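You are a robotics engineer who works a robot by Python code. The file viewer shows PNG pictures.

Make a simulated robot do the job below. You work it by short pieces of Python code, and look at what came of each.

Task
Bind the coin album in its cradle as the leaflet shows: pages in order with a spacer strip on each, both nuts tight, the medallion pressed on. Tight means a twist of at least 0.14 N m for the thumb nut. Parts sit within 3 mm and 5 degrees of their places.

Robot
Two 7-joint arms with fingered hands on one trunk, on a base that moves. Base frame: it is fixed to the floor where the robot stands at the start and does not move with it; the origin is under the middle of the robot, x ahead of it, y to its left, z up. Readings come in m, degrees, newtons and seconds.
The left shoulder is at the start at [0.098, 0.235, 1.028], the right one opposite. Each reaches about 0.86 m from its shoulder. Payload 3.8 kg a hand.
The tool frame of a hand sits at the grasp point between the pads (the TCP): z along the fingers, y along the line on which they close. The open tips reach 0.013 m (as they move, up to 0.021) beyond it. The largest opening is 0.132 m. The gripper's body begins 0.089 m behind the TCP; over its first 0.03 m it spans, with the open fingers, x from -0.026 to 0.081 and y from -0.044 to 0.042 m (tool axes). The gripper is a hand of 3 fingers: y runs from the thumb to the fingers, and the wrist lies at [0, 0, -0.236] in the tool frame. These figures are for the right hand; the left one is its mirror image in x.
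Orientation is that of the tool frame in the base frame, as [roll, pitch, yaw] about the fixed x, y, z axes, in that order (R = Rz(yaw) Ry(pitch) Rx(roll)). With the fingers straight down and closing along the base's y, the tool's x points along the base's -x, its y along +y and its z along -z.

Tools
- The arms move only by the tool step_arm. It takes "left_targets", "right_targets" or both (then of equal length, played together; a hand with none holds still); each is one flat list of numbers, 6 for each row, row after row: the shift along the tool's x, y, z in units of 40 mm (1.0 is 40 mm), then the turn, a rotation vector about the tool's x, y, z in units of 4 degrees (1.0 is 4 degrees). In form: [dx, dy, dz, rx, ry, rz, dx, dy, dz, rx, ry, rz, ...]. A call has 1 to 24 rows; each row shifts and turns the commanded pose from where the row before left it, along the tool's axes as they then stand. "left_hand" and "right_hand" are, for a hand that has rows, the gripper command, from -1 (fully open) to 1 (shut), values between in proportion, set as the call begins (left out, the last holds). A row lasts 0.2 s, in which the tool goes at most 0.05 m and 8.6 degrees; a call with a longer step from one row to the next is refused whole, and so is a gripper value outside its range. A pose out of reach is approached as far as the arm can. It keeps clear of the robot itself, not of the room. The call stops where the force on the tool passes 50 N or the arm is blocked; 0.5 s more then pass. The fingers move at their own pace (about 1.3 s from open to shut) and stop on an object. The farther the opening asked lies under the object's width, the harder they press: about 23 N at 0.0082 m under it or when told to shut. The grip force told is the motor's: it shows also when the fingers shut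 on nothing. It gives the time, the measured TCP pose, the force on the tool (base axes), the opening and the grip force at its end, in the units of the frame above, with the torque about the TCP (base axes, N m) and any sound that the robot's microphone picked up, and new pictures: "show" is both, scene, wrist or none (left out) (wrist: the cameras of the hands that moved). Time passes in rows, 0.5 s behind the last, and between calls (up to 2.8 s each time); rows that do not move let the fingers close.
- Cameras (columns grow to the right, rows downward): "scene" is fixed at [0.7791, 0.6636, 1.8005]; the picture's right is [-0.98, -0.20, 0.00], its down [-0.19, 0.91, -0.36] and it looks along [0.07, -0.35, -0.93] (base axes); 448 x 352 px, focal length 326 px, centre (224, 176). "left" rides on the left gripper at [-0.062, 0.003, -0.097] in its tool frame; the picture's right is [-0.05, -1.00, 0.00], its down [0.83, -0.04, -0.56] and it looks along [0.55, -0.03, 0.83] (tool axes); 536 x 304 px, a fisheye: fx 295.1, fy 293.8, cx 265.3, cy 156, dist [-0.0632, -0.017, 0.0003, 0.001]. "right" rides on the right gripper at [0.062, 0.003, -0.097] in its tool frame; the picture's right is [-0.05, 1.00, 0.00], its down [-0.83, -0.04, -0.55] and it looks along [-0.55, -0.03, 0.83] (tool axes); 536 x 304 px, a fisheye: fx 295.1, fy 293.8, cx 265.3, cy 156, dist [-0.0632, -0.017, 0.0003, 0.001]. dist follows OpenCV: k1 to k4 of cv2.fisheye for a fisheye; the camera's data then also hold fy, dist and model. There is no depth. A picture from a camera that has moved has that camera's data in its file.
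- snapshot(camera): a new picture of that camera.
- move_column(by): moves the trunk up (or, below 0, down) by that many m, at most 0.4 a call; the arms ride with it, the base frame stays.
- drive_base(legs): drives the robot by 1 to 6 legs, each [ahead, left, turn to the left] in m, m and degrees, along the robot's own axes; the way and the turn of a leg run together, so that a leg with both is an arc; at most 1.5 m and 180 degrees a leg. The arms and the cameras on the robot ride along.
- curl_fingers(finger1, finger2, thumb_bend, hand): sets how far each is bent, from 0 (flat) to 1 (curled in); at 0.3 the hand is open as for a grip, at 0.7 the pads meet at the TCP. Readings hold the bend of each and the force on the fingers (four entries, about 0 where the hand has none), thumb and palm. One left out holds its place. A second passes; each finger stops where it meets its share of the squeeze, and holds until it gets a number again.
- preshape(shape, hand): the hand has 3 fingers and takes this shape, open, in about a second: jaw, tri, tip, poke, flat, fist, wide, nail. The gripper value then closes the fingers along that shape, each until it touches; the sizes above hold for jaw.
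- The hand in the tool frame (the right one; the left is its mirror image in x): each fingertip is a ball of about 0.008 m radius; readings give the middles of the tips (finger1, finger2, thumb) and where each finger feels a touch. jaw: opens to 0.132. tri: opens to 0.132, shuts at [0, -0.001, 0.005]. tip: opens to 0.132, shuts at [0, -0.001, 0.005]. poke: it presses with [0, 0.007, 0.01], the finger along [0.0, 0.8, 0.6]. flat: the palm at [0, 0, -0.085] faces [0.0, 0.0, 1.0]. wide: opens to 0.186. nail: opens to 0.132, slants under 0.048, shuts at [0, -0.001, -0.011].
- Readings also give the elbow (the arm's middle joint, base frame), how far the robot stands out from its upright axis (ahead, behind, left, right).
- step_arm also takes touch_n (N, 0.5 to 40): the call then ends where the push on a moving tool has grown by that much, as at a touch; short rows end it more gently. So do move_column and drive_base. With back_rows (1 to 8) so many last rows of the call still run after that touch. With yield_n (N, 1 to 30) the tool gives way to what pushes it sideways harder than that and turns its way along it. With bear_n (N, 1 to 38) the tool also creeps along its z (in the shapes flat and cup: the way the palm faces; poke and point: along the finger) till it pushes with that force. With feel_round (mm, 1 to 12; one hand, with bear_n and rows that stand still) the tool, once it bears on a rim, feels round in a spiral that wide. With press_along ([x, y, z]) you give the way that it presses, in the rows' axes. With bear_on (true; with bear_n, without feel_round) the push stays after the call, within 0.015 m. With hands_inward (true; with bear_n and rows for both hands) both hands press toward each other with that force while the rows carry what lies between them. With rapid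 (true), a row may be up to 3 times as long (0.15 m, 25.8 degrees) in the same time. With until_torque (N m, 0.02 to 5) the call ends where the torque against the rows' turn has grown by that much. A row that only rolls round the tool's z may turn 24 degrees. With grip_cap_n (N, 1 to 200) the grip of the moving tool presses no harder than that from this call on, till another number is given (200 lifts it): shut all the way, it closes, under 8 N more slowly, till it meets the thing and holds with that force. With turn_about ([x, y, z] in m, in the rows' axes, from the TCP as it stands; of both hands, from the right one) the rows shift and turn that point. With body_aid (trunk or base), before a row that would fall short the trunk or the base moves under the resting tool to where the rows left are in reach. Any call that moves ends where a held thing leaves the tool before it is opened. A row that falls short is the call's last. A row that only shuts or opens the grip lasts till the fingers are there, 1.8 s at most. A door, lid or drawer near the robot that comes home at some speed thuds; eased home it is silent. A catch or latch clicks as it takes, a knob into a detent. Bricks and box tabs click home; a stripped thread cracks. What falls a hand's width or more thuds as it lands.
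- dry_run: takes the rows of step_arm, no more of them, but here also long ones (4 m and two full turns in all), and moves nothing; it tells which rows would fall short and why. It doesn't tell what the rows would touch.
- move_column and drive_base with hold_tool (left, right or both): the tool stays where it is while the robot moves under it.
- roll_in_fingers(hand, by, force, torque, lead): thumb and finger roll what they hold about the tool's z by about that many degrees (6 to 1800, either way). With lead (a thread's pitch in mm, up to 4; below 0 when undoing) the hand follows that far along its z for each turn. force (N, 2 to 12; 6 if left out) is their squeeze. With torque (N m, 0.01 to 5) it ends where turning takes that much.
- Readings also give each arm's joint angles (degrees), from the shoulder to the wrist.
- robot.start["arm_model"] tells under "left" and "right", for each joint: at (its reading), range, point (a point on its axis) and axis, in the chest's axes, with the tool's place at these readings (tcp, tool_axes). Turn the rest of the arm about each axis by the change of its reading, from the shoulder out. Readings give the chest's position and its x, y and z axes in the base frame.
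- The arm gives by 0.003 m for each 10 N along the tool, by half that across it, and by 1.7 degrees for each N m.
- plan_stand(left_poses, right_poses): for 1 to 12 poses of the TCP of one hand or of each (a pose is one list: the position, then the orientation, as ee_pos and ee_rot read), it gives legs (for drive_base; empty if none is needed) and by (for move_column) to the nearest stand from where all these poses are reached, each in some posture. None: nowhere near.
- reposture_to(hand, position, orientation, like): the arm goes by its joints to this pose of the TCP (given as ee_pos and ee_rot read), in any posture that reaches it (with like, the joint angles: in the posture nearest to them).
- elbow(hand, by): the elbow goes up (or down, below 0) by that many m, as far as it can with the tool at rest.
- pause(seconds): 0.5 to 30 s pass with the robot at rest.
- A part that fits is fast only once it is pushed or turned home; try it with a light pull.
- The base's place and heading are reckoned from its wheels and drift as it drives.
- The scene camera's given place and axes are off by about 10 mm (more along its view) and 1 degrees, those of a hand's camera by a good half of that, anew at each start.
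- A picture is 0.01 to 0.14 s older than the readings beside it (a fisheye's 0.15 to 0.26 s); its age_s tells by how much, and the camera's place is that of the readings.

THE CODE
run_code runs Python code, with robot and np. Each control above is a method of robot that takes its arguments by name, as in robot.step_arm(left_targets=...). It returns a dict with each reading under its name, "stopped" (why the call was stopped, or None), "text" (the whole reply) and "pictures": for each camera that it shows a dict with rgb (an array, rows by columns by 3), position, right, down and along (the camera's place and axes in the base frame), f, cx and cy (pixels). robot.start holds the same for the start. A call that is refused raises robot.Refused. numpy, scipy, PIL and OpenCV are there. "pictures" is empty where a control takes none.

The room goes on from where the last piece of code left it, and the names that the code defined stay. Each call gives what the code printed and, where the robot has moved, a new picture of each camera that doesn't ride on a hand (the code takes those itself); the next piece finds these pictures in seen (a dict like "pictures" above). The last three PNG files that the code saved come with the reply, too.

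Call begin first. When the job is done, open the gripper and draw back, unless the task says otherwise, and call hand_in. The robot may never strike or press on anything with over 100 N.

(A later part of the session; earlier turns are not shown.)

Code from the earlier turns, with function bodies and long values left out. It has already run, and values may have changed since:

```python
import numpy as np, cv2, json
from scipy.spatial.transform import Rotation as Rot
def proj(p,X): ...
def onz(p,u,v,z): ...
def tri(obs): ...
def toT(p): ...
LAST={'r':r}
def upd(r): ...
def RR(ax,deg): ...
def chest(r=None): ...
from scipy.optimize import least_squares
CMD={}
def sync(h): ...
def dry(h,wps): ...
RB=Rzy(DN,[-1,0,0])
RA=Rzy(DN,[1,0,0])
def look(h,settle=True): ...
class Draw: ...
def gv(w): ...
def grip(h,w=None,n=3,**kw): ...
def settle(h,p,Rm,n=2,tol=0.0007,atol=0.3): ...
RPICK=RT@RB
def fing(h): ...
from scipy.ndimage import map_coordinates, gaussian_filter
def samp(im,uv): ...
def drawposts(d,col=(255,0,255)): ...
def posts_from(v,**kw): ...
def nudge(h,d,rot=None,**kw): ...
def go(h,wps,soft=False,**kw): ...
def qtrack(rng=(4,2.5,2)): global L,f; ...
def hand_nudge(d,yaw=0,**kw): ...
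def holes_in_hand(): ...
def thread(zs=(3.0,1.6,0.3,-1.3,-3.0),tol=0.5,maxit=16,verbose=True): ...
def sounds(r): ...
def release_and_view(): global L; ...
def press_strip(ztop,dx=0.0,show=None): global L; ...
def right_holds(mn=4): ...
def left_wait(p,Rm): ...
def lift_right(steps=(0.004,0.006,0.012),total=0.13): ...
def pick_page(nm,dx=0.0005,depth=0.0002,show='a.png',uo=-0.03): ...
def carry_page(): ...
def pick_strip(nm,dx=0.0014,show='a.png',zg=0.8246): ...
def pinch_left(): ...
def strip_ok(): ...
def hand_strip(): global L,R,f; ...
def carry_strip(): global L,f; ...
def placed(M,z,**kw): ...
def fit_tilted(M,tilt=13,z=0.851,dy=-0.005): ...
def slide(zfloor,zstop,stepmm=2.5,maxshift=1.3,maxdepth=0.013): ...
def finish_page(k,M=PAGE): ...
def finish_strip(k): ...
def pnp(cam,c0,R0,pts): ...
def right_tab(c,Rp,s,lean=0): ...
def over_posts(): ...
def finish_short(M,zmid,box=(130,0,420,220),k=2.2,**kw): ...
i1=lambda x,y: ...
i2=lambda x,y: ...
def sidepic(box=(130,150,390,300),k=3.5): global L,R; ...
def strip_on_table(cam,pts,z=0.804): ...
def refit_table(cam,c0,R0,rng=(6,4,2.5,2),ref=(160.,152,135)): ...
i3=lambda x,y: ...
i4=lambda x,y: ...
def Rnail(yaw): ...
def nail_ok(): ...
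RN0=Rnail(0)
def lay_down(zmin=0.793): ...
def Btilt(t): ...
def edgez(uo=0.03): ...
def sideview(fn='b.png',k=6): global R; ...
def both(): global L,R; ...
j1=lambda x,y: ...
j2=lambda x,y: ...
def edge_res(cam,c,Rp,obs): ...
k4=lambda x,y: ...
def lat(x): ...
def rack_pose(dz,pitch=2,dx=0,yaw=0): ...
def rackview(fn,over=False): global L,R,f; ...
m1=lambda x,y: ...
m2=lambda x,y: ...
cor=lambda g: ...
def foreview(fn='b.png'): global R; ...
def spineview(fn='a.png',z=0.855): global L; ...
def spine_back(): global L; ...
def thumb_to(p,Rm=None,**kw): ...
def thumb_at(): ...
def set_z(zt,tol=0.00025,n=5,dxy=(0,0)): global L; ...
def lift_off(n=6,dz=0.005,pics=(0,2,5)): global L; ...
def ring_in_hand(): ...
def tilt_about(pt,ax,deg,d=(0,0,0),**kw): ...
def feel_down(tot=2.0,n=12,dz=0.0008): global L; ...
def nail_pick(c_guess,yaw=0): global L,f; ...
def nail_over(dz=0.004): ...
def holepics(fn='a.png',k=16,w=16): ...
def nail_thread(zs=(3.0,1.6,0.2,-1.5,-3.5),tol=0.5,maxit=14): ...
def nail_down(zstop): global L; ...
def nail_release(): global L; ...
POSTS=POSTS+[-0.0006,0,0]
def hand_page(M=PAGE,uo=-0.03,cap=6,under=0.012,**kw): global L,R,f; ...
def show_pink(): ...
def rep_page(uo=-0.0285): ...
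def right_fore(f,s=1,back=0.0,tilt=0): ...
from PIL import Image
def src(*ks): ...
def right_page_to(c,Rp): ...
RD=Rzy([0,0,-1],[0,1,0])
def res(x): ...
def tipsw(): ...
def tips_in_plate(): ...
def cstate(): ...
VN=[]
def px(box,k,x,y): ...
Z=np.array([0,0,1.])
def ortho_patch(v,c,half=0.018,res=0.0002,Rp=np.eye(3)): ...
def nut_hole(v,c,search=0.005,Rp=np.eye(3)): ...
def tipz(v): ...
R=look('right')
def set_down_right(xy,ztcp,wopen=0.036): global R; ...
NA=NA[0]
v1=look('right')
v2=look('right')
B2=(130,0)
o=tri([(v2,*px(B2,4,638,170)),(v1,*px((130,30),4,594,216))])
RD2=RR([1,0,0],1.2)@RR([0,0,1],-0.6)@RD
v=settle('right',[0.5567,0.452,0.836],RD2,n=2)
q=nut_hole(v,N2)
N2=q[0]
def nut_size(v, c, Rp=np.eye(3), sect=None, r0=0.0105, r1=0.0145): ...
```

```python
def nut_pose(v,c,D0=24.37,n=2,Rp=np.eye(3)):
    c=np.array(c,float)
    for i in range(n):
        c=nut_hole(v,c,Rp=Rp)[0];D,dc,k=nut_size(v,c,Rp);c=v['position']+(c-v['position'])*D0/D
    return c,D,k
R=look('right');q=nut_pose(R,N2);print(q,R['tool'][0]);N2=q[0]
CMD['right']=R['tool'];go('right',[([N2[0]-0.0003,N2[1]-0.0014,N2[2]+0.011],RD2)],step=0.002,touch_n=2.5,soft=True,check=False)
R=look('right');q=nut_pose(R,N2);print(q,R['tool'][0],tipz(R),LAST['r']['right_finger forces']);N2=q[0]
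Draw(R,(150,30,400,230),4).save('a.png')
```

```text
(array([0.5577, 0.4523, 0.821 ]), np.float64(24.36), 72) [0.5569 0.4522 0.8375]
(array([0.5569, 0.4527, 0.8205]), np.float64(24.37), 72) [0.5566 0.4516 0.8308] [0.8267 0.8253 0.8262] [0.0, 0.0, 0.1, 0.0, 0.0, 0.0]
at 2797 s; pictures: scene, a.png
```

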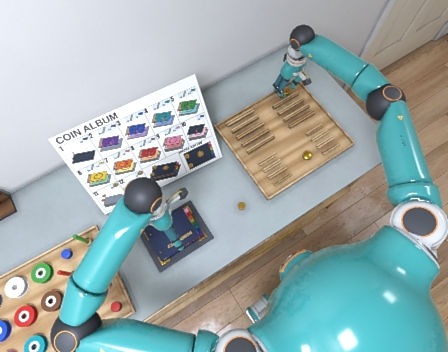

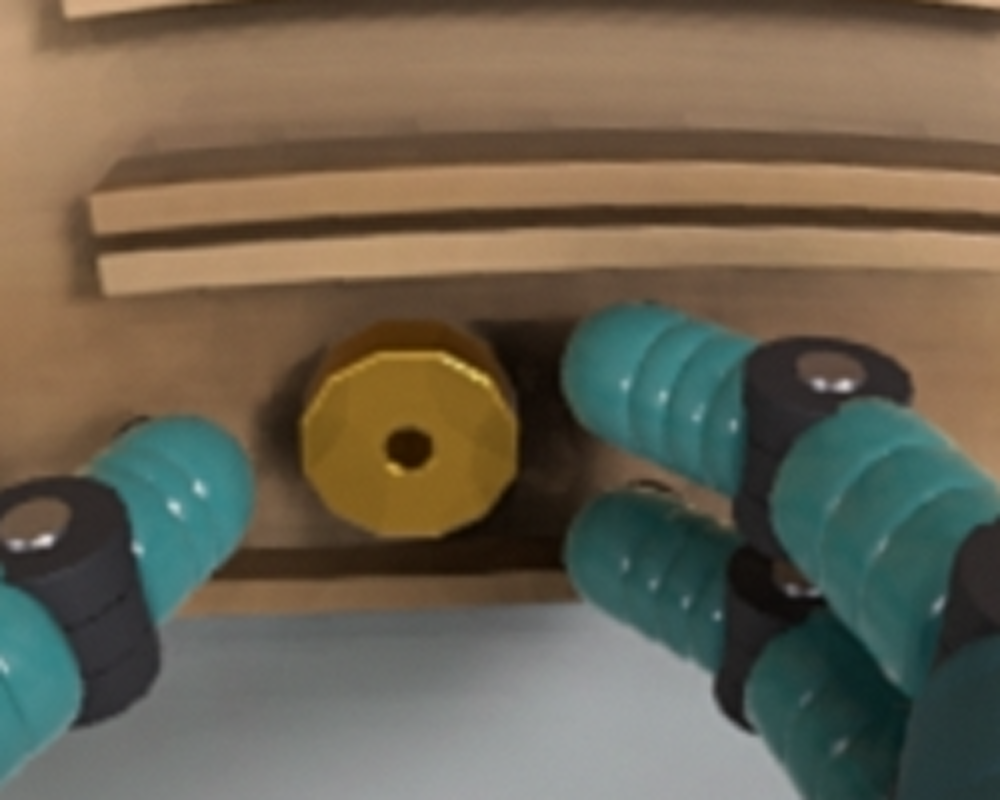

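```python
CMD['right']=R['tool']
for i in range(9):
    P=R['tool'][0];r=nudge('right',[0.4*(N2[0]-0.0003-P[0]),0.4*(N2[1]-0.0014-P[1]),-0.0015],step=0.001);R=look('right');ff=LAST['r']['right_finger forces'];q=nut_pose(R,N2);N2=q[0]
    print(R['tool'][0],tipz(R),ff,LAST['r'].get('right_touch'),N2)
    if ff[0]+ff[1]+ff[4]>0.6 or tipz(R).min()<0.8145: break
Draw(R,(150,30,400,230),4).save('a.png')
```

```text
[0.5566 0.4522 0.8282] [0.8241 0.8228 0.8236] [0.0, 0.1, 0.1, 0.0, 0.0, 0.0] None [0.5569 0.4532 0.8198]
[0.5568 0.4516 0.828 ] [0.8239 0.8226 0.8234] [0.0, 0.1, 0.0, 0.0, 0.0, 0.1] None [0.5569 0.4526 0.8209]
[0.5567 0.4515 0.8263] [0.8221 0.8208 0.8217] [0.1, 0.1, 0.0, 0.0, 0.0, 0.1] None [0.5565 0.4528 0.8204]
[0.5562 0.4505 0.8243] [0.8202 0.8189 0.8197] [0.0, 0.0, 0.0, 0.0, 0.0, 0.1] None [0.5566 0.4527 0.8197]
[0.557  0.4512 0.8227] [0.8185 0.8172 0.818 ] [0.1, 0.0, 0.0, 0.1, 0.1, 0.0] None [0.5567 0.4527 0.8201]
[0.5574 0.4511 0.8214] [0.8173 0.8159 0.8168] [0.0, 0.1, 0.1, 0.0, 0.0, 0.1] None [0.5571 0.4523 0.8208]
[0.5575 0.451  0.821 ] [0.8169 0.8155 0.8165] [0.0, 0.0, 0.0, 0.0, 1.4, 0.0] [None, None, [0.0005, -0.0286, 0.0139]] [0.5572 0.4525 0.8207]
at 2805 s; pictures: scene, a.png
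```

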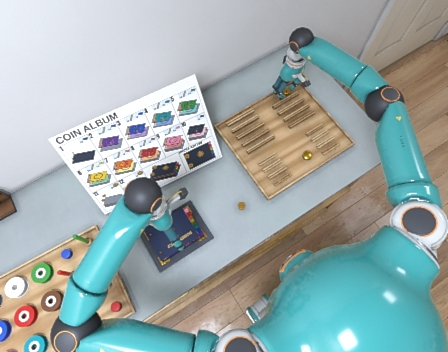

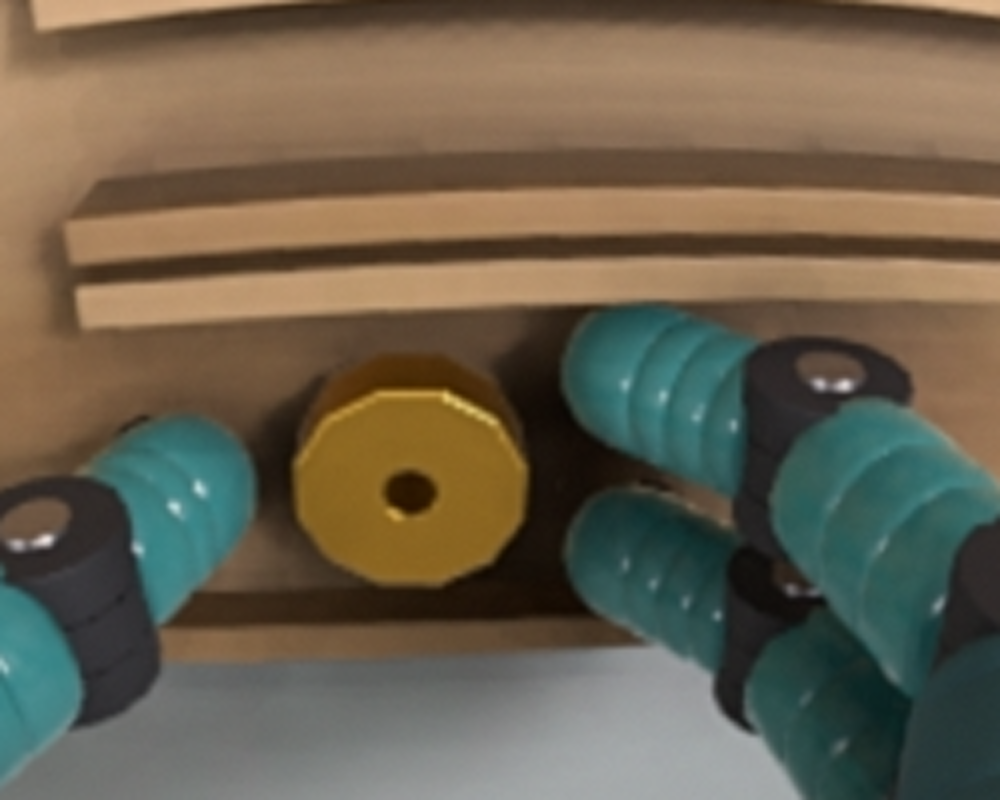

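```python
r=grip('right',0.012,n=7,grip_cap_n=6);R=look('right');fing('right');print(LAST['r'].get('right_touch'),tipz(R))
CMD['right']=R['tool'];nudge('right',[0,0,0.004],step=0.002);R=look('right');fing('right');print(LAST['r'].get('right_touch'),R['tool'][0],LAST['r']['right_mean force'])
Draw(R,(150,60,400,240),4).save('r.png')
```

```text
right w 0.0174 gf 5.9 ff [2.6, 2.6, 0.0, 0.1, 4.9, 0.0] tips [[0.0123, 0.016, 0.0044], [-0.0116, 0.0165, 0.0056], [0.0002, -0.0165, 0.0046]] F [-0.3 -0.6  0.9]
[[0.0078, 0.0108, 0.0035], [-0.0064, 0.012, 0.0056], [-0.0013, -0.01, 0.0035]] [0.8164 0.8153 0.8154]
right w 0.0176 gf 6.9 ff [2.7, 2.5, 0.0, 0.0, 4.5, 0.0] tips [[0.0123, 0.016, 0.0044], [-0.0116, 0.0165, 0.0056], [0.0002, -0.0165, 0.0046]] F [ 0.4  0.  -0.4]
[[0.0083, 0.0113, 0.0041], [-0.0074, 0.0126, 0.0045], [-0.0005, -0.0093, 0.0038]] [0.5569 0.4509 0.8238] [0.09, 0.03, -0.25]
at 2809 s; pictures: scene, r.png
```

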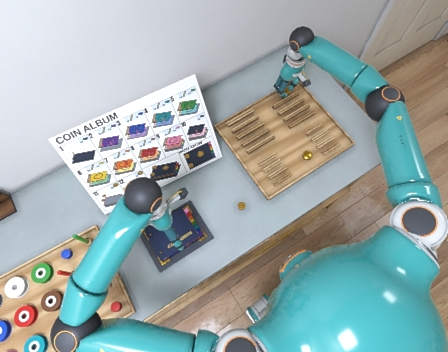

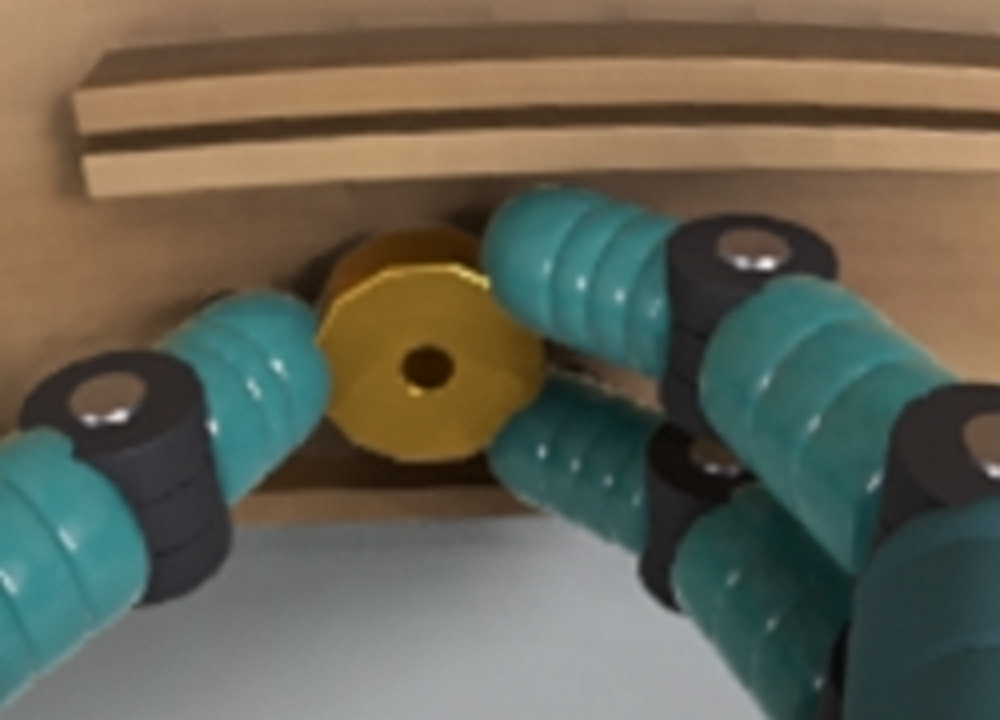

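```python
nudge('right',[0,0,0.026],step=0.005)
go('right',[([0.48,0.53,0.85],None),([0.42,0.70,0.85],None)],step=0.015);fing('right')
set_down_right([0.395,0.85],0.8150)
NB=nut_hole(R,[0.395,0.851,0.8115]);print(NB);NB=NB[0]
Draw(R,(150,30,400,210),4).save('r.png')
go('right',[([0.39,0.78,0.90],RD),([0.37,0.66,0.96],RR([0,0,1],-45)@RB),([0.36,0.56,0.98],RPICK)],step=0.03,ang=6)
r=upd(robot.move_column(by=0.09,hold_tool='both'));print(r['stopped'],chest()[0]);sync('left');sync('right')
```

```text
right w 0.0175 gf 5.8 ff [2.6, 2.6, 0.0, 0.1, 4.8, 0.0] tips [[0.0123, 0.016, 0.0044], [-0.0116, 0.0165, 0.0056], [0.0002, -0.0165, 0.0046]] F [ 0.3 -0.3 -0.9]
pose error [ 0.0036 -0.0016 -0.0011] 0.1340056025163632
right w 0.0175 gf 6.1 ff [2.5, 2.7, 0.1, 0.1, 4.5, 0.0] tips [[0.0123, 0.016, 0.0044], [-0.0116, 0.0165, 0.0056], [0.0002, -0.0165, 0.0046]] F [ 0.3  0.3 -0.2]
[0.3939 0.849  0.8142] [2.7, 2.6, 0.0, 0.0, 5.3, 0.0]
[]
(array([0.3952, 0.853 , 0.8115]), -0.63, np.float64(5.43))
pose error [-0.0009 -0.0024 -0.0042] 0.7678751292714934
None [-0.1049  0.8306  1.1755]
at 2832 s; pictures: scene, r.png
```

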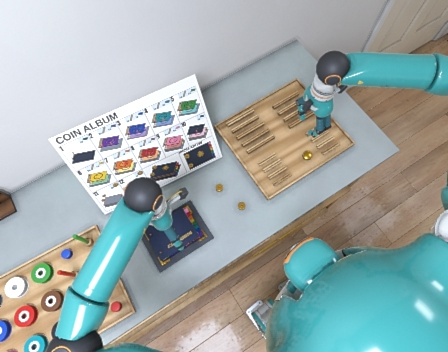

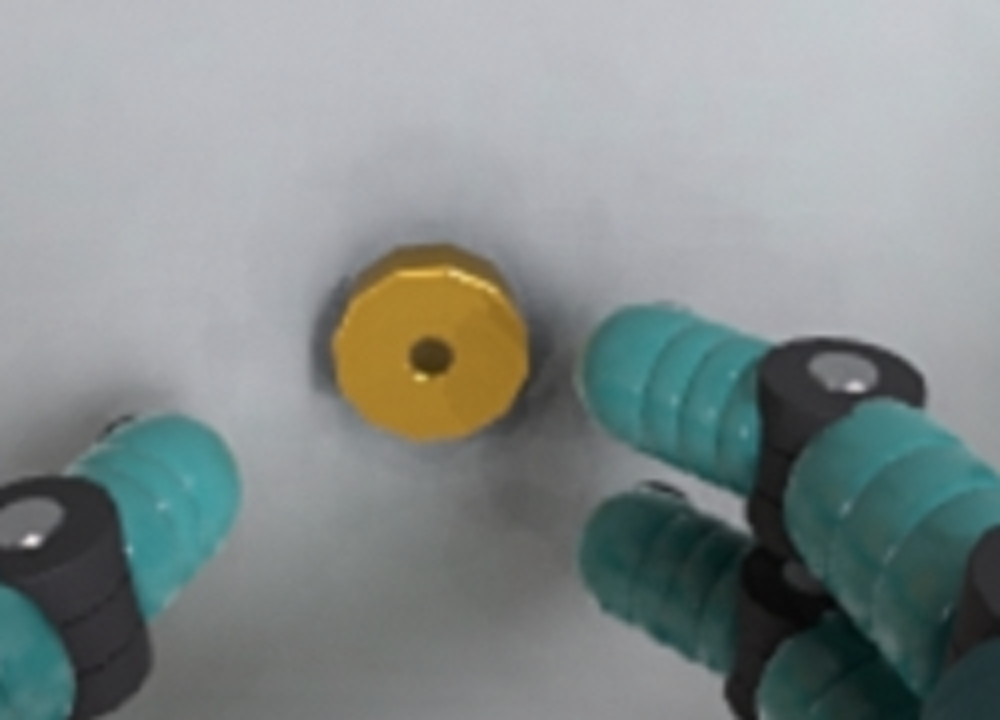

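```python
go('left',[([0.335,0.98,0.95],RR([0,0,1],45)@RA),([NA[0],NA[1]+0.001,0.88],RN0)],step=0.03,ang=7)
ims=[]
for sh in('tip','tri','nail'):
    r=upd(robot.preshape(shape=sh,hand='left'));r=grip('left',0.026,n=6,grip_cap_n=10);L=look('left');print(sh);fing('left');print(r['left_bend'])
    ims.append(np.array(Draw(L,(100,40,440,240),2).im))
Image.fromarray(np.vstack(ims)).save('a.png');print(nut_hole(L,NA),LAST['r']['left_joint angles'])
```

```text
pose error [0.0024 0.0011 0.0017] 0.5830946997198322
tip
left w 0.0253 gf 0.0 ff [0.1, 0.0, 0.0, 0.0, 0.0, 0.0] tips [[-0.012, 0.0213, 0.005], [0.0118, 0.0211, 0.0052], [-0.0002, -0.0218, 0.0037]] F [-0.4  1.1  0.7]
[0.62, 0.62, 0.62]
tri
left w 0.025 gf 0.0 ff [0.0, 0.1, 0.1, 0.0, 0.0, 0.0] tips [[-0.0118, 0.0211, 0.005], [0.0124, 0.0211, 0.0061], [0.0002, -0.0221, 0.0039]] F [ 0.7 -0.1 -0.2]
[0.62, 0.62, 0.63]
nail
left w 0.0269 gf 0.1 ff [0.1, 0.0, 0.1, 0.0, 0.0, 0.0] tips [[-0.0121, 0.0218, -0.0112], [0.0118, 0.0203, -0.0112], [-0.0003, -0.0216, -0.0122]] F [-0.6  0.3 -0.1]
[0.68, 0.67, 0.51]
(array([0.3036, 0.8293, 0.8115]), -0.78, np.float64(5.84)) [77.0, 28.8, -63.3, 101.0, -107.2, 97.5, -6.0]
at 2850 s; pictures: scene, a.png
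```

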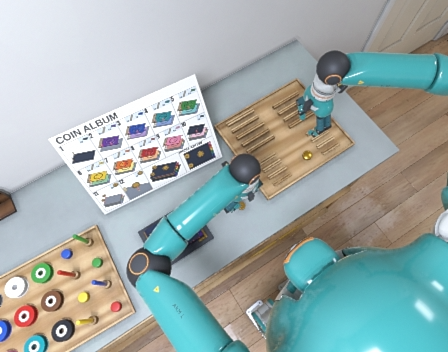

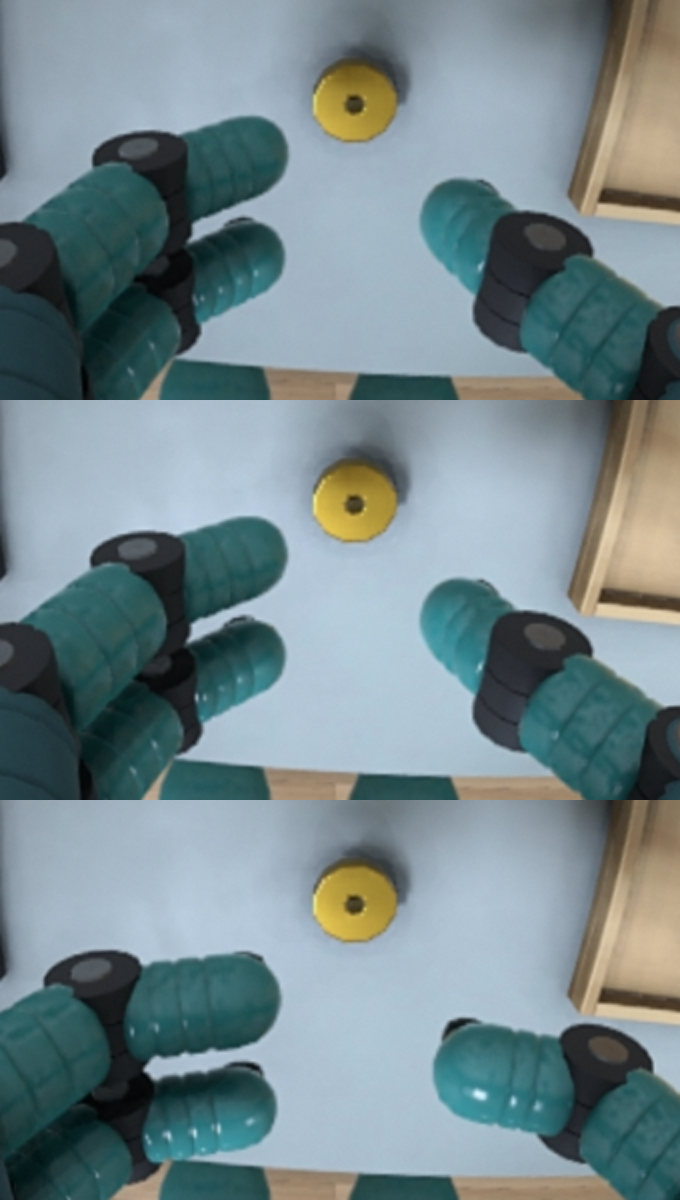

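```python
upd(robot.preshape(shape='tip',hand='left'));grip('left',0.036,n=5)
def hole_uv(v,c,**kw): q=nut_hole(v,c,**kw);return proj(v,q[0])
VV=[]
for p in([NA[0]-0.045,NA[1],0.85],[NA[0]+0.03,NA[1],0.845],[NA[0],NA[1],0.835]):
    go('left',[(p,RN0)],step=0.02);VV.append(look('left'))
X_,e_=tri([(v,*hole_uv(v,NA)) for v in VV]);print(X_,e_,[nut_size(v,nut_hole(v,X_)[0]) for v in VV])
L=VV[-1];Draw(L,(150,60,400,240),4).save('a.png')
```

```text
[0.3041 0.8285 0.814 ] [0.0001, 0.0007, 0.0006] [(np.float64(24.24), array([-0.3, -0.2]), 59), (np.float64(23.88), array([ 0.3, -0. ]), 72), (np.float64(23.77), array([ 0.1, -0. ]), 72)]
at 2858 s; pictures: scene, a.png
```

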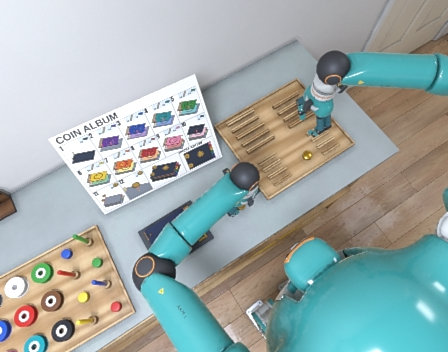

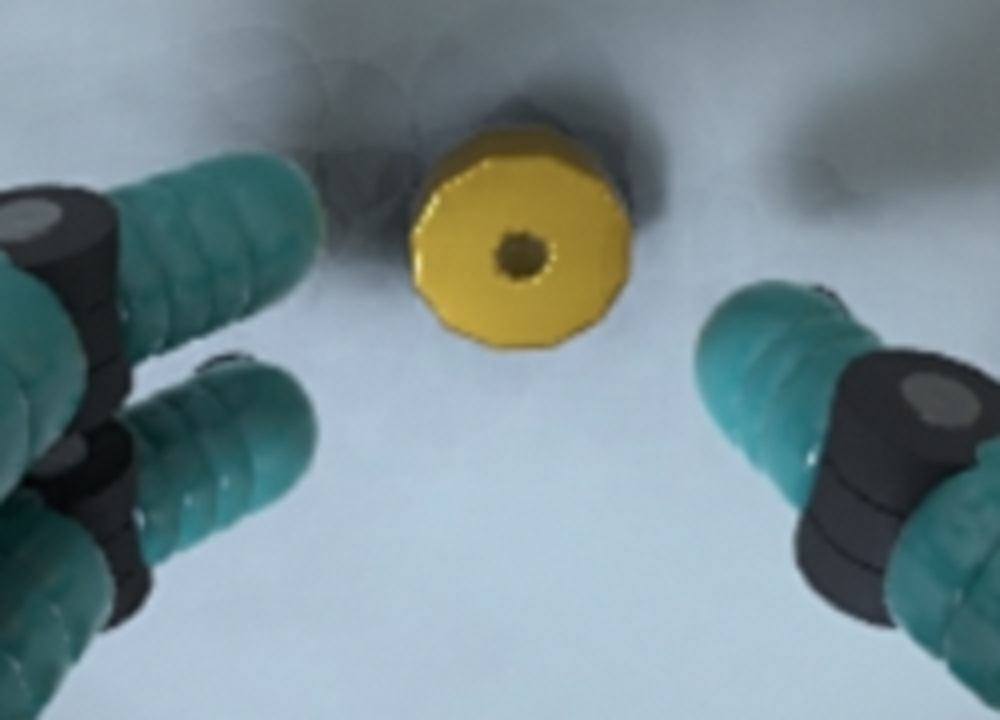

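```python
def left_pick_round(c,Rm,wopen=0.030,wclose=0.010,cap=8,meas=True,yoff=0.0014):
    global L
    c=np.array(c,float);grip('left',wopen,n=3,grip_cap_n=10)
    L=settle('left',np.array([c[0],c[1],0.824])-yoff*Rm[:,1],Rm,n=2)
    for i in range(12):
        if meas: c=nut_hole(L,c)[0]
        P=L['tool'][0];t=c-yoff*Rm[:,1];r=nudge('left',[0.5*(t[0]-P[0]),0.5*(t[1]-P[1]),-0.003 if P[2]>0.8195 else -0.0012],step=0.0015);L=look('left');ff=LAST['r']['left_finger forces']
        if ff[0]+ff[1]+ff[4]>0.6 or tipz(L).min()<0.8075: break
    print(L['tool'][0],tipz(L),ff,'tilt',np.degrees(np.arcsin(L['tool'][1][:2,2])).round(2),c)
    CMD['left']=(L['tool'][0],Rm)
    r=grip('left',wclose,n=7,grip_cap_n=cap);L=look('left');fing('left');print(LAST['r'].get('left_touch'));Pz=L['tool']
    CMD['left']=L['tool'];nudge('left',[0,0,0.004],step=0.002);L=look('left');fing('left');print(LAST['r'].get('left_touch'),L['tool'][0])
    return c,Pz
NA=np.array([0.3036,0.8287,0.813])
NA,Pz=left_pick_round(NA,RN0)
ZT=Pz[0][2]-0.813;print('nut top in tool z',ZT)
def nut_in_hand(zt=None):
    P,Rm=L['tool'];zt=ZT if zt is None else zt;q=nut_hole(L,P+Rm@[0,0.001,zt],Rp=Rm);return Rm.T@(q[0]-P),q[1:],nut_size(L,q[0],Rm)
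print(nut_in_hand());Draw(L,(150,60,400,240),4).save('a.png')
```

```text
[0.3034 0.8268 0.8145] [0.8092 0.8096 0.8099] [0.1, 1.9, 0.0, 0.0, 0.0, 0.0] tilt [0.07 0.07] [0.3034 0.8287 0.813 ]
left w 0.017 gf 7.7 ff [5.2, 2.9, 0.1, 0.0, 6.6, 0.1] tips [[-0.0124, 0.0144, 0.0055], [0.0124, 0.0155, 0.0048], [0.0001, -0.0168, 0.0044]] F [0.4 0.1 0.4]
[[-0.0079, 0.0101, 0.0061], [0.0074, 0.0113, 0.0053], [0.0011, -0.0103, 0.0035]]
left w 0.017 gf 7.4 ff [4.4, 3.0, 0.1, 0.1, 6.5, 0.0] tips [[-0.0124, 0.0144, 0.0055], [0.0124, 0.0155, 0.0048], [0.0001, -0.0168, 0.0044]] F [-0.2  0.5 -1.1]
[[-0.0075, 0.0102, 0.0051], [0.0076, 0.0128, 0.0049], [0.0014, -0.01, 0.0037]] [0.3033 0.8276 0.8181]
nut top in tool z 0.002078964240051273
(array([0.0005, 0.0021, 0.0021]), (-0.79, np.float64(5.85)), (np.float64(24.51), array([-0.1, -0.1]), 58))
at 2871 s; pictures: scene, a.png
```

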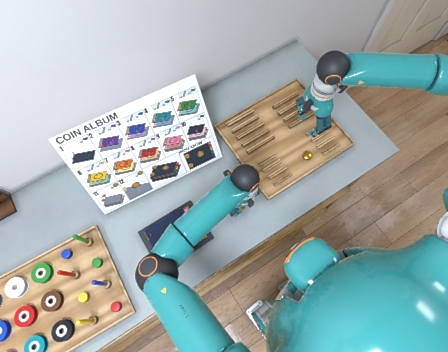

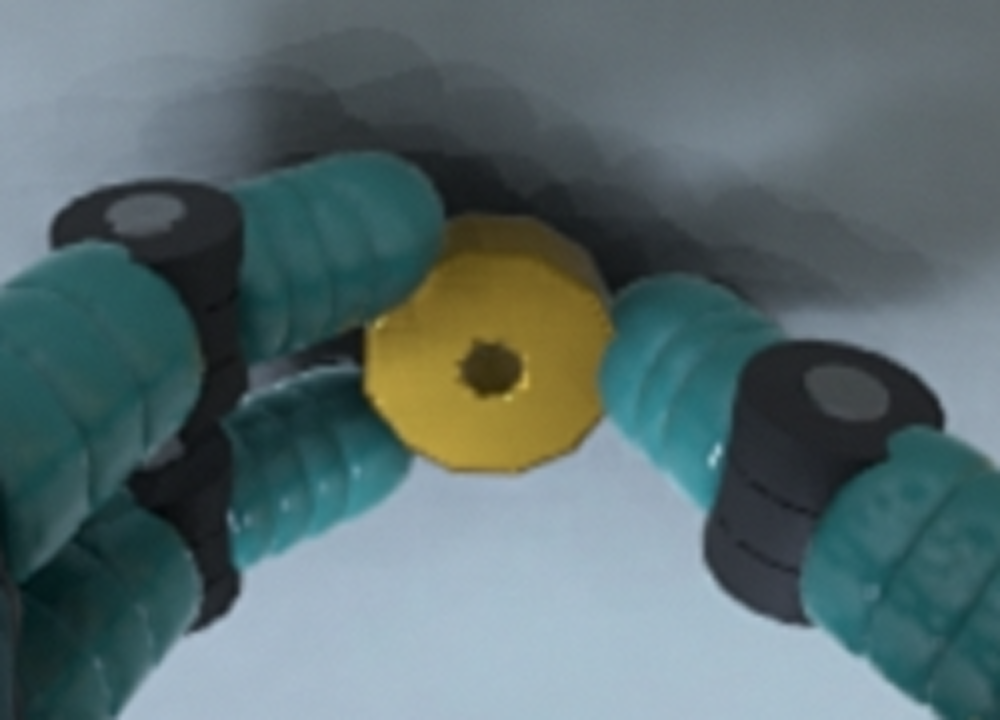

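```python
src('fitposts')
NH=nut_in_hand()[0];print(POSTS)
def over(p,z,Rm): return np.array([p[0],p[1],z])-Rm@np.array([NH[0],NH[1],0])
nudge('left',[0,0,0.03],step=0.01)
go('left',[([0.33,0.92,0.885],RN0),(over(POSTS[0],0.897,RN0),RN0)],step=0.018)
L=settle('left',over(POSTS[0],0.895,RN0),RN0,n=1);print(nut_in_hand(),L['tool'][0]);fing('left');VA=L
d=Draw(L,(180,30,380,230),5);drawposts(d);d.save('a.png')
```

```text
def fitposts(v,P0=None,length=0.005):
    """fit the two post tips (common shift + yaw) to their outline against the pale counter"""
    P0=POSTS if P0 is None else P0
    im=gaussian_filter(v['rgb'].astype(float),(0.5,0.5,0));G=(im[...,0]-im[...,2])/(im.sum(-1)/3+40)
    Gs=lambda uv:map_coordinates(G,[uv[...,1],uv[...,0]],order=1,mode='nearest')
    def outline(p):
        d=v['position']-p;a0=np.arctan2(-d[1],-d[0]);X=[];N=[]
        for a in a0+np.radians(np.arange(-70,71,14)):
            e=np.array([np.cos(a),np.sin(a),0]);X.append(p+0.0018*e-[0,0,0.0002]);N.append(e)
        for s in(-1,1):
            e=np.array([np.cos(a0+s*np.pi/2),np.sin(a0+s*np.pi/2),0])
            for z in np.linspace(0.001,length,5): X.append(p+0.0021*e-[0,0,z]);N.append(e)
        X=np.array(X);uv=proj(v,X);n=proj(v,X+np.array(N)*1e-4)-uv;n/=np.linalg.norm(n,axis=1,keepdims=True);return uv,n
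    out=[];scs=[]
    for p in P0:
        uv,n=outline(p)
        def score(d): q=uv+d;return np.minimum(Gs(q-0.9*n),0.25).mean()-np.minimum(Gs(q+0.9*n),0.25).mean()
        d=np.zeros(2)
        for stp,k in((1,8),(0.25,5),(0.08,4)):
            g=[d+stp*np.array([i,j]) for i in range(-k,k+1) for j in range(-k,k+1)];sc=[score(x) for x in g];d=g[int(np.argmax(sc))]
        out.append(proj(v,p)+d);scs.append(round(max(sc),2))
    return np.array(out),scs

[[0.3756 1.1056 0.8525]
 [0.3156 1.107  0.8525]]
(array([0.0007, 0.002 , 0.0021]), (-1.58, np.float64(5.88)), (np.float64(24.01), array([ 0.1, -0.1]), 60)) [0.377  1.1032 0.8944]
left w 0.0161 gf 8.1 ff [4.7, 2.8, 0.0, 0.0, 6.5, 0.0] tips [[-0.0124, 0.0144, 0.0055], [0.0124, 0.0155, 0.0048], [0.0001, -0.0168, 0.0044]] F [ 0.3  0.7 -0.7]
at 2877 s; pictures: scene, a.png
```

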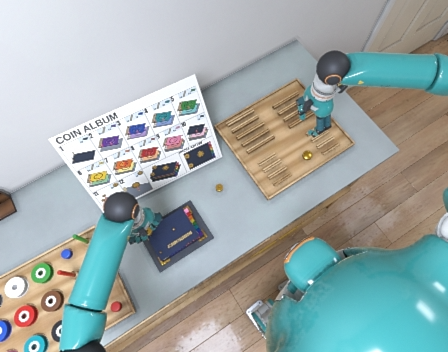

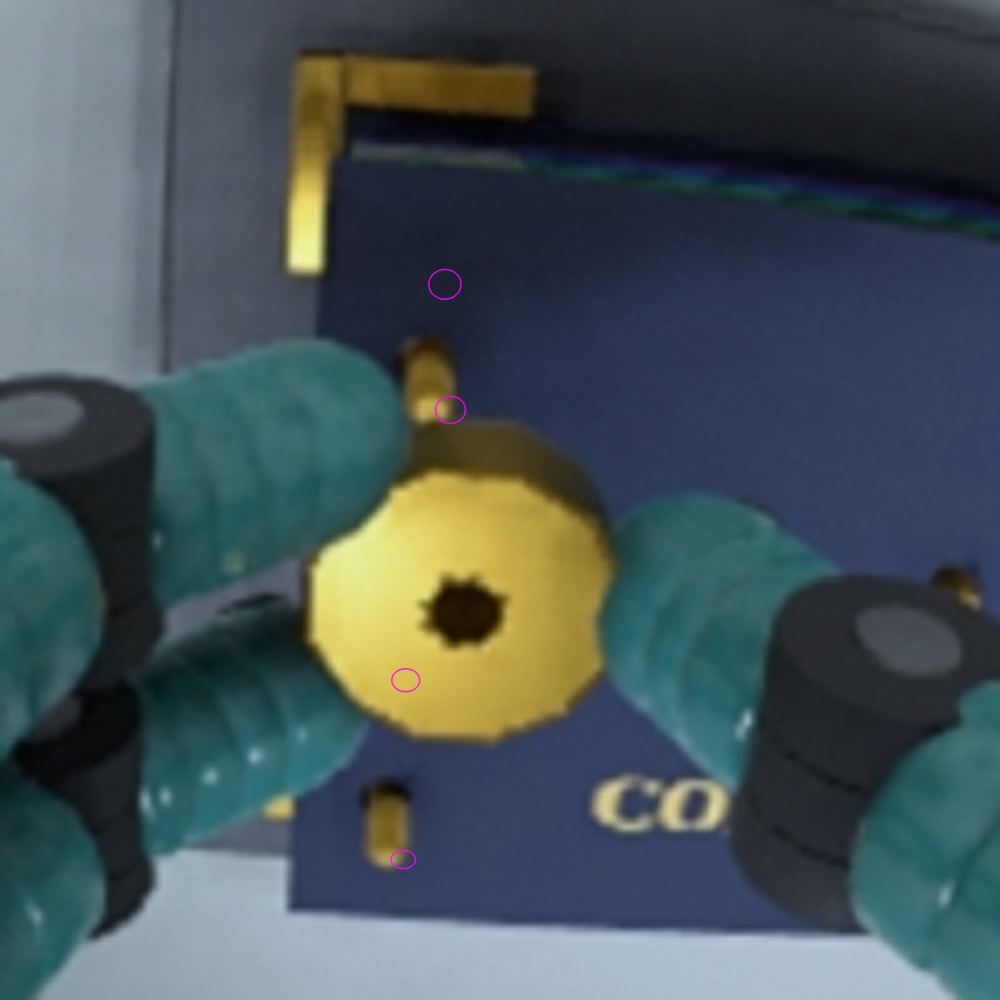

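```python
Q,Qs,sc,uv=posts_from(L,length=0.004);print(Q,Qs,sc)
PP=Q.copy();PP[:,2]=0.8525
L=settle('left',over(PP[1],0.897,RN0),RN0,n=2);VB=L
Q,Qs,sc,uv=posts_from(L,P0=PP,length=0.004);print(Q,Qs,sc,L['tool'][0]);print(nut_in_hand())
d=Draw(L,(200,0,340,140),7)
for q in Q: d.circ(q,0.0018,Z,(255,0,255))
d.save('a.png')
```

```text
[[0.3753 1.1083 0.8525]
 [0.3153 1.109  0.8525]] [[0.3752 1.1083 0.8524]
 [0.3152 1.109  0.8524]] [np.float64(0.19), np.float64(0.32)]
[[0.3707 1.1102 0.8525]
 [0.3149 1.1088 0.8525]] [[0.3704 1.1098 0.8422]
 [0.3104 1.1082 0.8422]] [np.float64(0.01), np.float64(0.25)] [0.3156 1.1074 0.8959]
(array([0.0007, 0.002 , 0.0021]), (-1.62, np.float64(5.85)), (np.float64(23.82), array([-0.1,  0. ]), 60))
at 2881 s; pictures: scene, a.png
```

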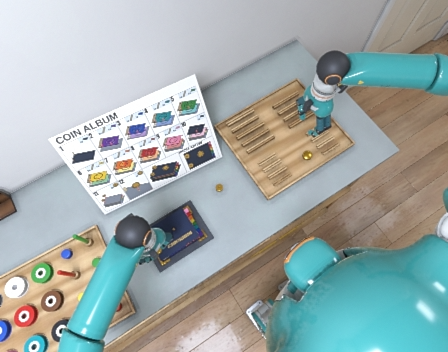

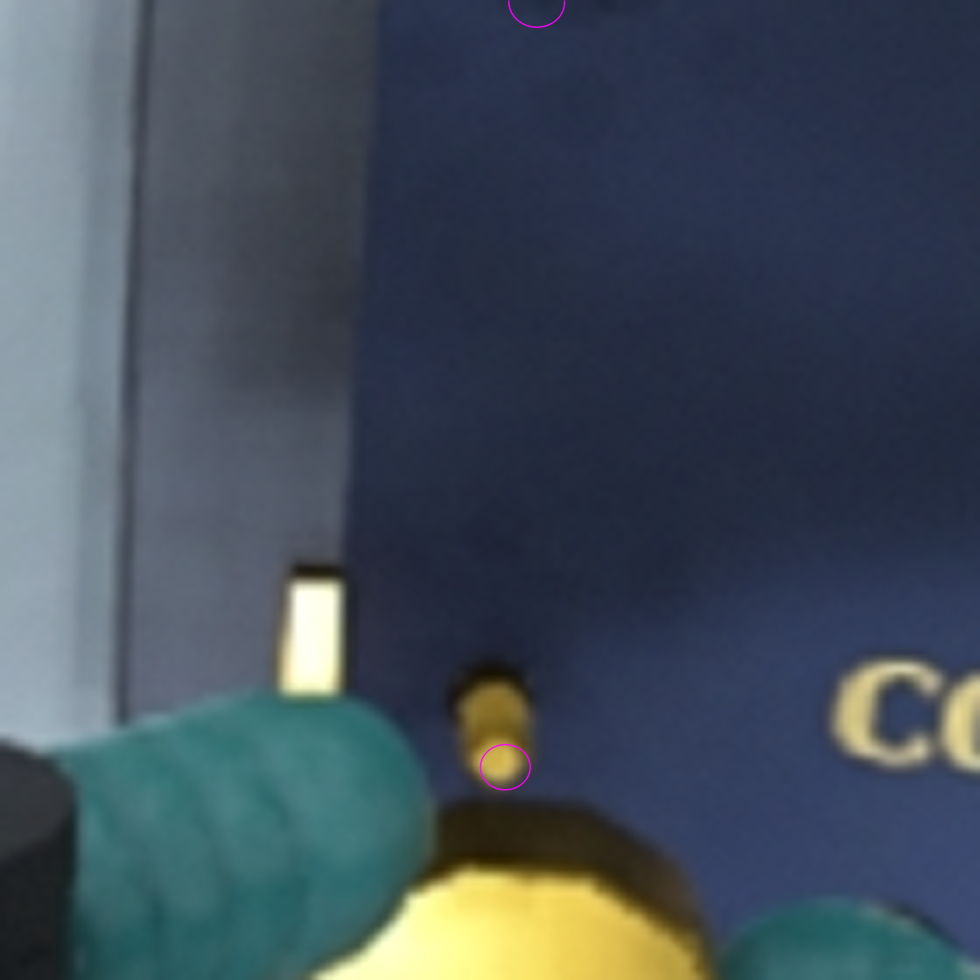

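```python
PN=onz(L,*px((200,0),7,499.5,764),0.8525);print(PN)
NH=nut_in_hand()[0]
def nutpos(): P,Rm=L['tool'];return P+Rm@np.array([NH[0],NH[1],0.015])
CMD['left']=L['tool'];go('left',[(over(PN,0.872,RN0),RN0)],step=0.004);L=look('left');print(((nutpos()-PN)*1000).round(1))
for i in range(10):
    e=PN-nutpos();r=nudge('left',[0.6*e[0],0.6*e[1],-0.0012],step=0.001,touch_n=3,soft=True);L=look('left');F=toT(LAST['r']['left_mean force'])
    print(((nutpos()-PN)*1000).round(1),F.round(1),LAST['r']['left_finger forces'],(nut_in_hand()[0]*1000).round(1),sounds(r))
    if r['stopped'] or F[2]>1.2: break
Draw(L,(150,30,400,240),4).save('a.png')
```

```text
[0.3151 1.1092 0.8525]
[-0.3  0.   4.2]
[ 0.4 -0.6  5.2] [ 0.2 -0.  -0.6] [4.7, 2.8, 0.0, 0.0, 6.4, 0.0] [0.7 2.  2.1] []
[-0.4  0.9  2.8] [-0.1 -0.1 -0.5] [4.5, 2.8, 0.0, 0.0, 6.0, 0.0] [0.6 1.7 2.1] []
[ 0.4 -0.8  0.7] [ 0.2  0.2 -0.3] [4.6, 2.7, 0.1, 0.0, 6.0, 0.1] [0.6 1.7 2.1] []
[ 0.2 -0.6 -0.4] [-0.5 -0.1 -0.7] [4.5, 2.7, 0.0, 0.1, 6.0, 0.0] [0.6 1.7 2.1] []
[ 0.2 -0.1 -1.6] [ 0.1  0.1 -0.5] [4.4, 2.7, 0.0, 0.1, 6.0, 0.1] [0.6 1.7 2.1] []
[-0.3 -0.4 -1.3] [ 0.2 -0.1 -0.6] [4.5, 2.7, 0.1, 0.1, 6.1, 0.1] [0.6 1.7 2.1] []
[ 0.3  0.8 -3.3] [-0.6 -0.2  0.5] [1.5, 1.8, 0.0, 0.1, 3.2, 0.0] [0.6 3.8 2.1] []
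pose error [0.0002 0.0009 0.0029] 0.5101068618507354
[-0.6  1.3 -2.7] [-0.   0.6  2. ] [2.4, 2.0, 0.0, 0.0, 3.6, 0.0] [1.6 6.2 2.1] []
at 2893 s; pictures: scene, a.png
```

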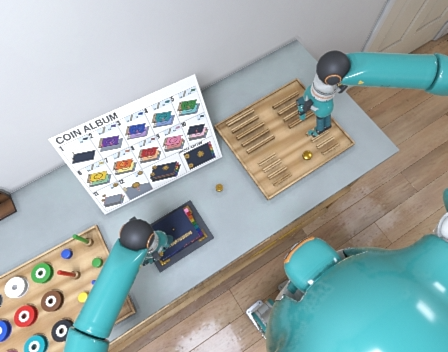

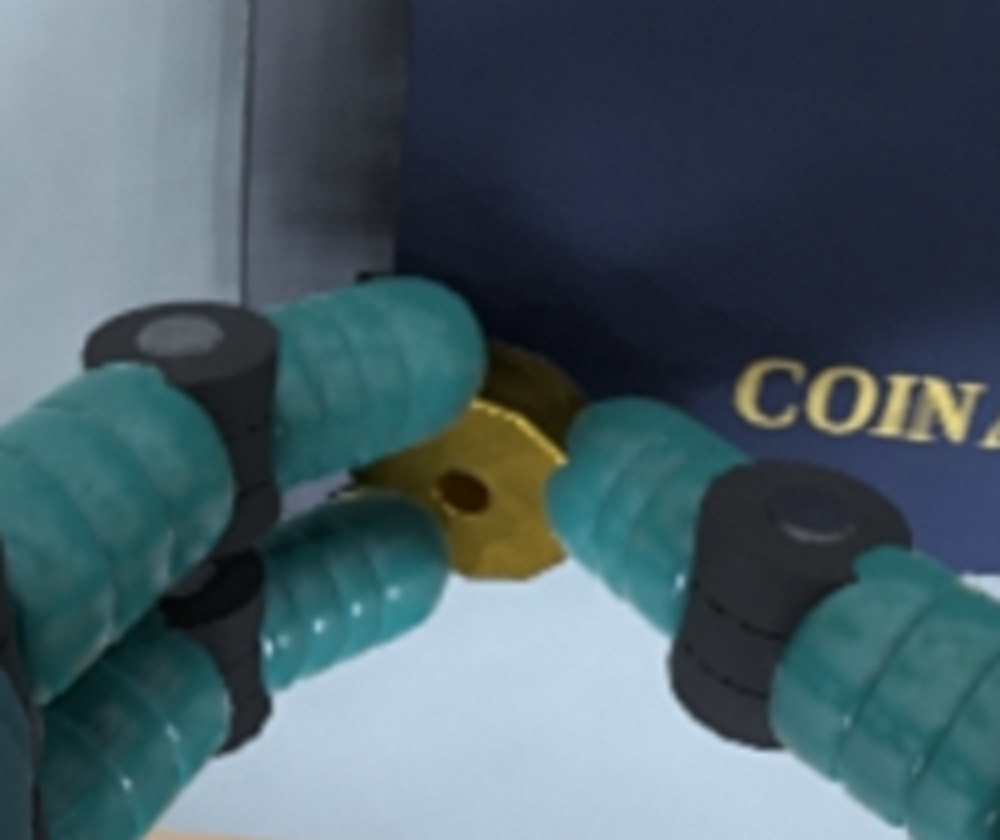

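```python
L=look('left');fing('left');print(LAST['r'].get('left_touch'),L['tool'][0],toT(LAST['r']['left_mean force']))
P,Rm=L['tool'];print('post tip in tool',(Rm.T@(PN-P)*1000).round(1))
Draw(L,(220,90,320,190),10).save('a.png')
```

```text
left w 0.0109 gf 3.3 ff [2.3, 2.8, 0.1, 0.1, 3.0, 0.1] tips [[-0.0119, 0.0097, 0.0041], [0.0123, 0.0123, 0.0038], [0.0001, -0.0118, 0.0017]] F [-0.9 -0.1  3.6]
[[-0.0082, 0.0092, 0.0045], [0.0095, 0.011, 0.0139], [0.0002, -0.0074, 0.0046]] [0.3147 1.1086 0.8642] [-0.6862 -0.7838  2.72  ]
post tip in tool [-0.4  0.7 11.7]
at 2894 s; pictures: scene, a.png
```

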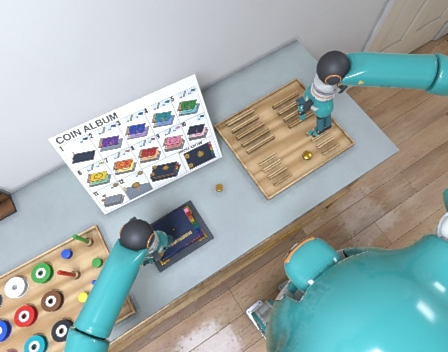

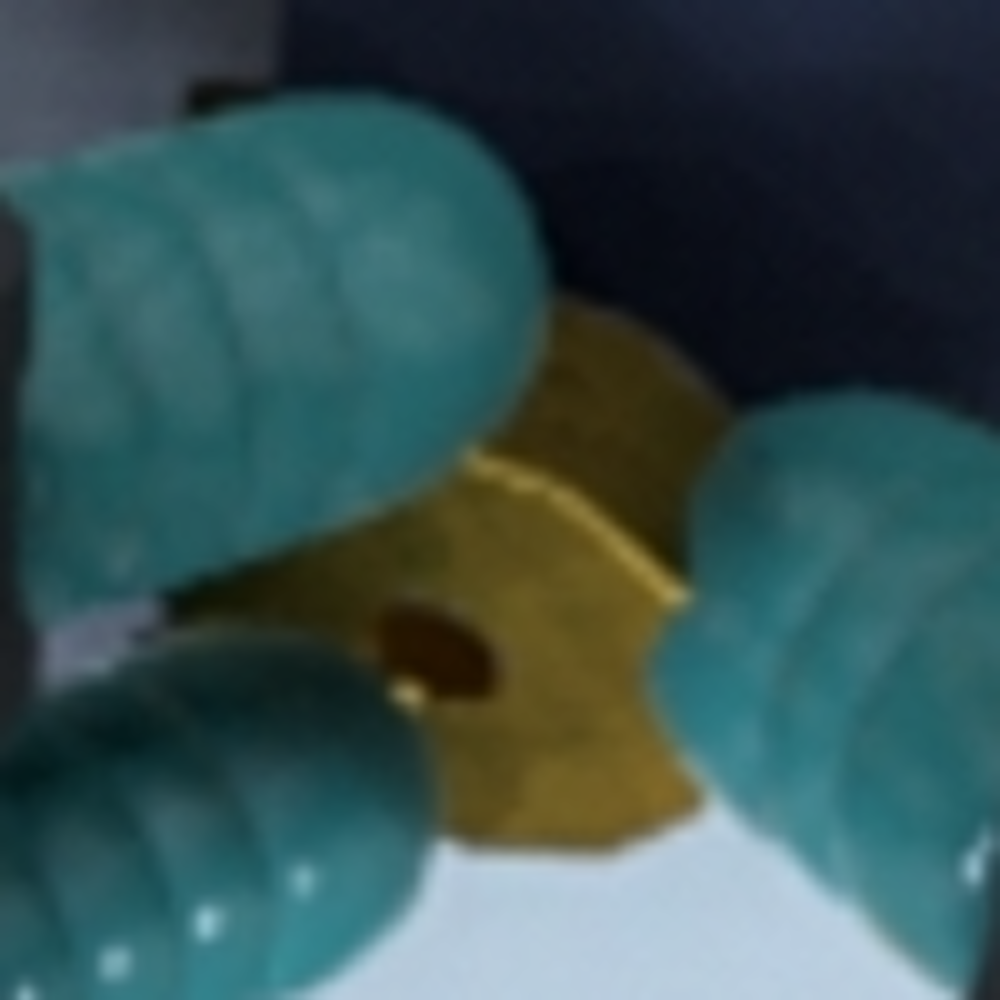

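```python
Bx=(220,90);q=lambda x,y:np.array(px(Bx,10,x,y))
hole=q(437,652);top=[q(472,457),q(565,497),q(688,600),q(703,800),q(612,855),q(480,852)];bot=[q(620,315),q(737,412),q(560,292)]
P,Rm=L['tool'];an=np.radians(np.arange(0,360,1.0))
def nutmodel(x):
    c=P+Rm@x[:3];Rn=Rm@Rot.from_rotvec([x[3],x[4],0]).as_matrix();return c,Rn
def circ_uv(c,Rn,r,dz): return proj(L,c+dz*Rn[:,2]+r*(np.cos(an)[:,None]*Rn[:,0]+np.sin(an)[:,None]*Rn[:,1]))
def res(x):
    c,Rn=nutmodel(x);T=circ_uv(c,Rn,0.0125,0.0002);Bt=circ_uv(c,Rn,0.0126,0.009)
    return np.r_[(proj(L,c)-hole)*2,[np.linalg.norm(T-p,axis=1).min() for p in top],[np.linalg.norm(Bt-p,axis=1).min()*0.7 for p in bot]]
for x0 in([0.002,0.006,0.006,0.5,-0.3],[0.002,0.006,0.008,0.5,0.],[0.002,0.006,0.004,0.3,-0.3]):
    s=least_squares(res,x0,x_scale=[.001]*3+[.1,.1]);c,Rn=nutmodel(s.x);print((s.x[:3]*1000).round(1),np.degrees(s.x[3:]).round(0),s.fun.round(1),'axis(down) in tool',(Rm.T@Rn[:,2]).round(2))
print('post tip in nut frame',(Rn.T@(PN-c)*1000).round(1));print('tips in nut frame',((tipsw()-c)@Rn*1000).round(1))
d=Draw(L,(220,90,320,190),10);d.circ(c,0.0125,Rn[:,2],(0,255,255));d.circ(c,0.0029,Rn[:,2],(0,255,255));d.circ(c+0.009*Rn[:,2],0.0126,Rn[:,2],(0,255,0));d.circ(PN,0.0018,Z,(255,0,255));d.save('a.png')
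```

```text
[4.5 5.4 5.7] [ 21. -19.] [-0.2  0.6  0.8  0.3  0.3  0.6  0.4  0.7  0.4  0.2  0.2] axis(down) in tool [-0.31 -0.36  0.88]
[4.6 5.4 5.8] [ 22. -18.] [-0.2  0.6  0.8  0.3  0.4  0.7  0.3  0.7  0.4  0.1  0.2] axis(down) in tool [-0.31 -0.36  0.88]
[4.6 5.4 5.8] [ 22. -18.] [-0.2  0.6  0.8  0.3  0.4  0.7  0.3  0.7  0.4  0.1  0.2] axis(down) in tool [-0.31 -0.36  0.88]
post tip in nut frame [-2.6 -2.   8.5]
tips in nut frame [[-16.4   4.4   2. ]
 [  6.3   5.2  -6.6]
 [ -4.5 -17.2   4. ]]
at 2894 s; pictures: a.png
```

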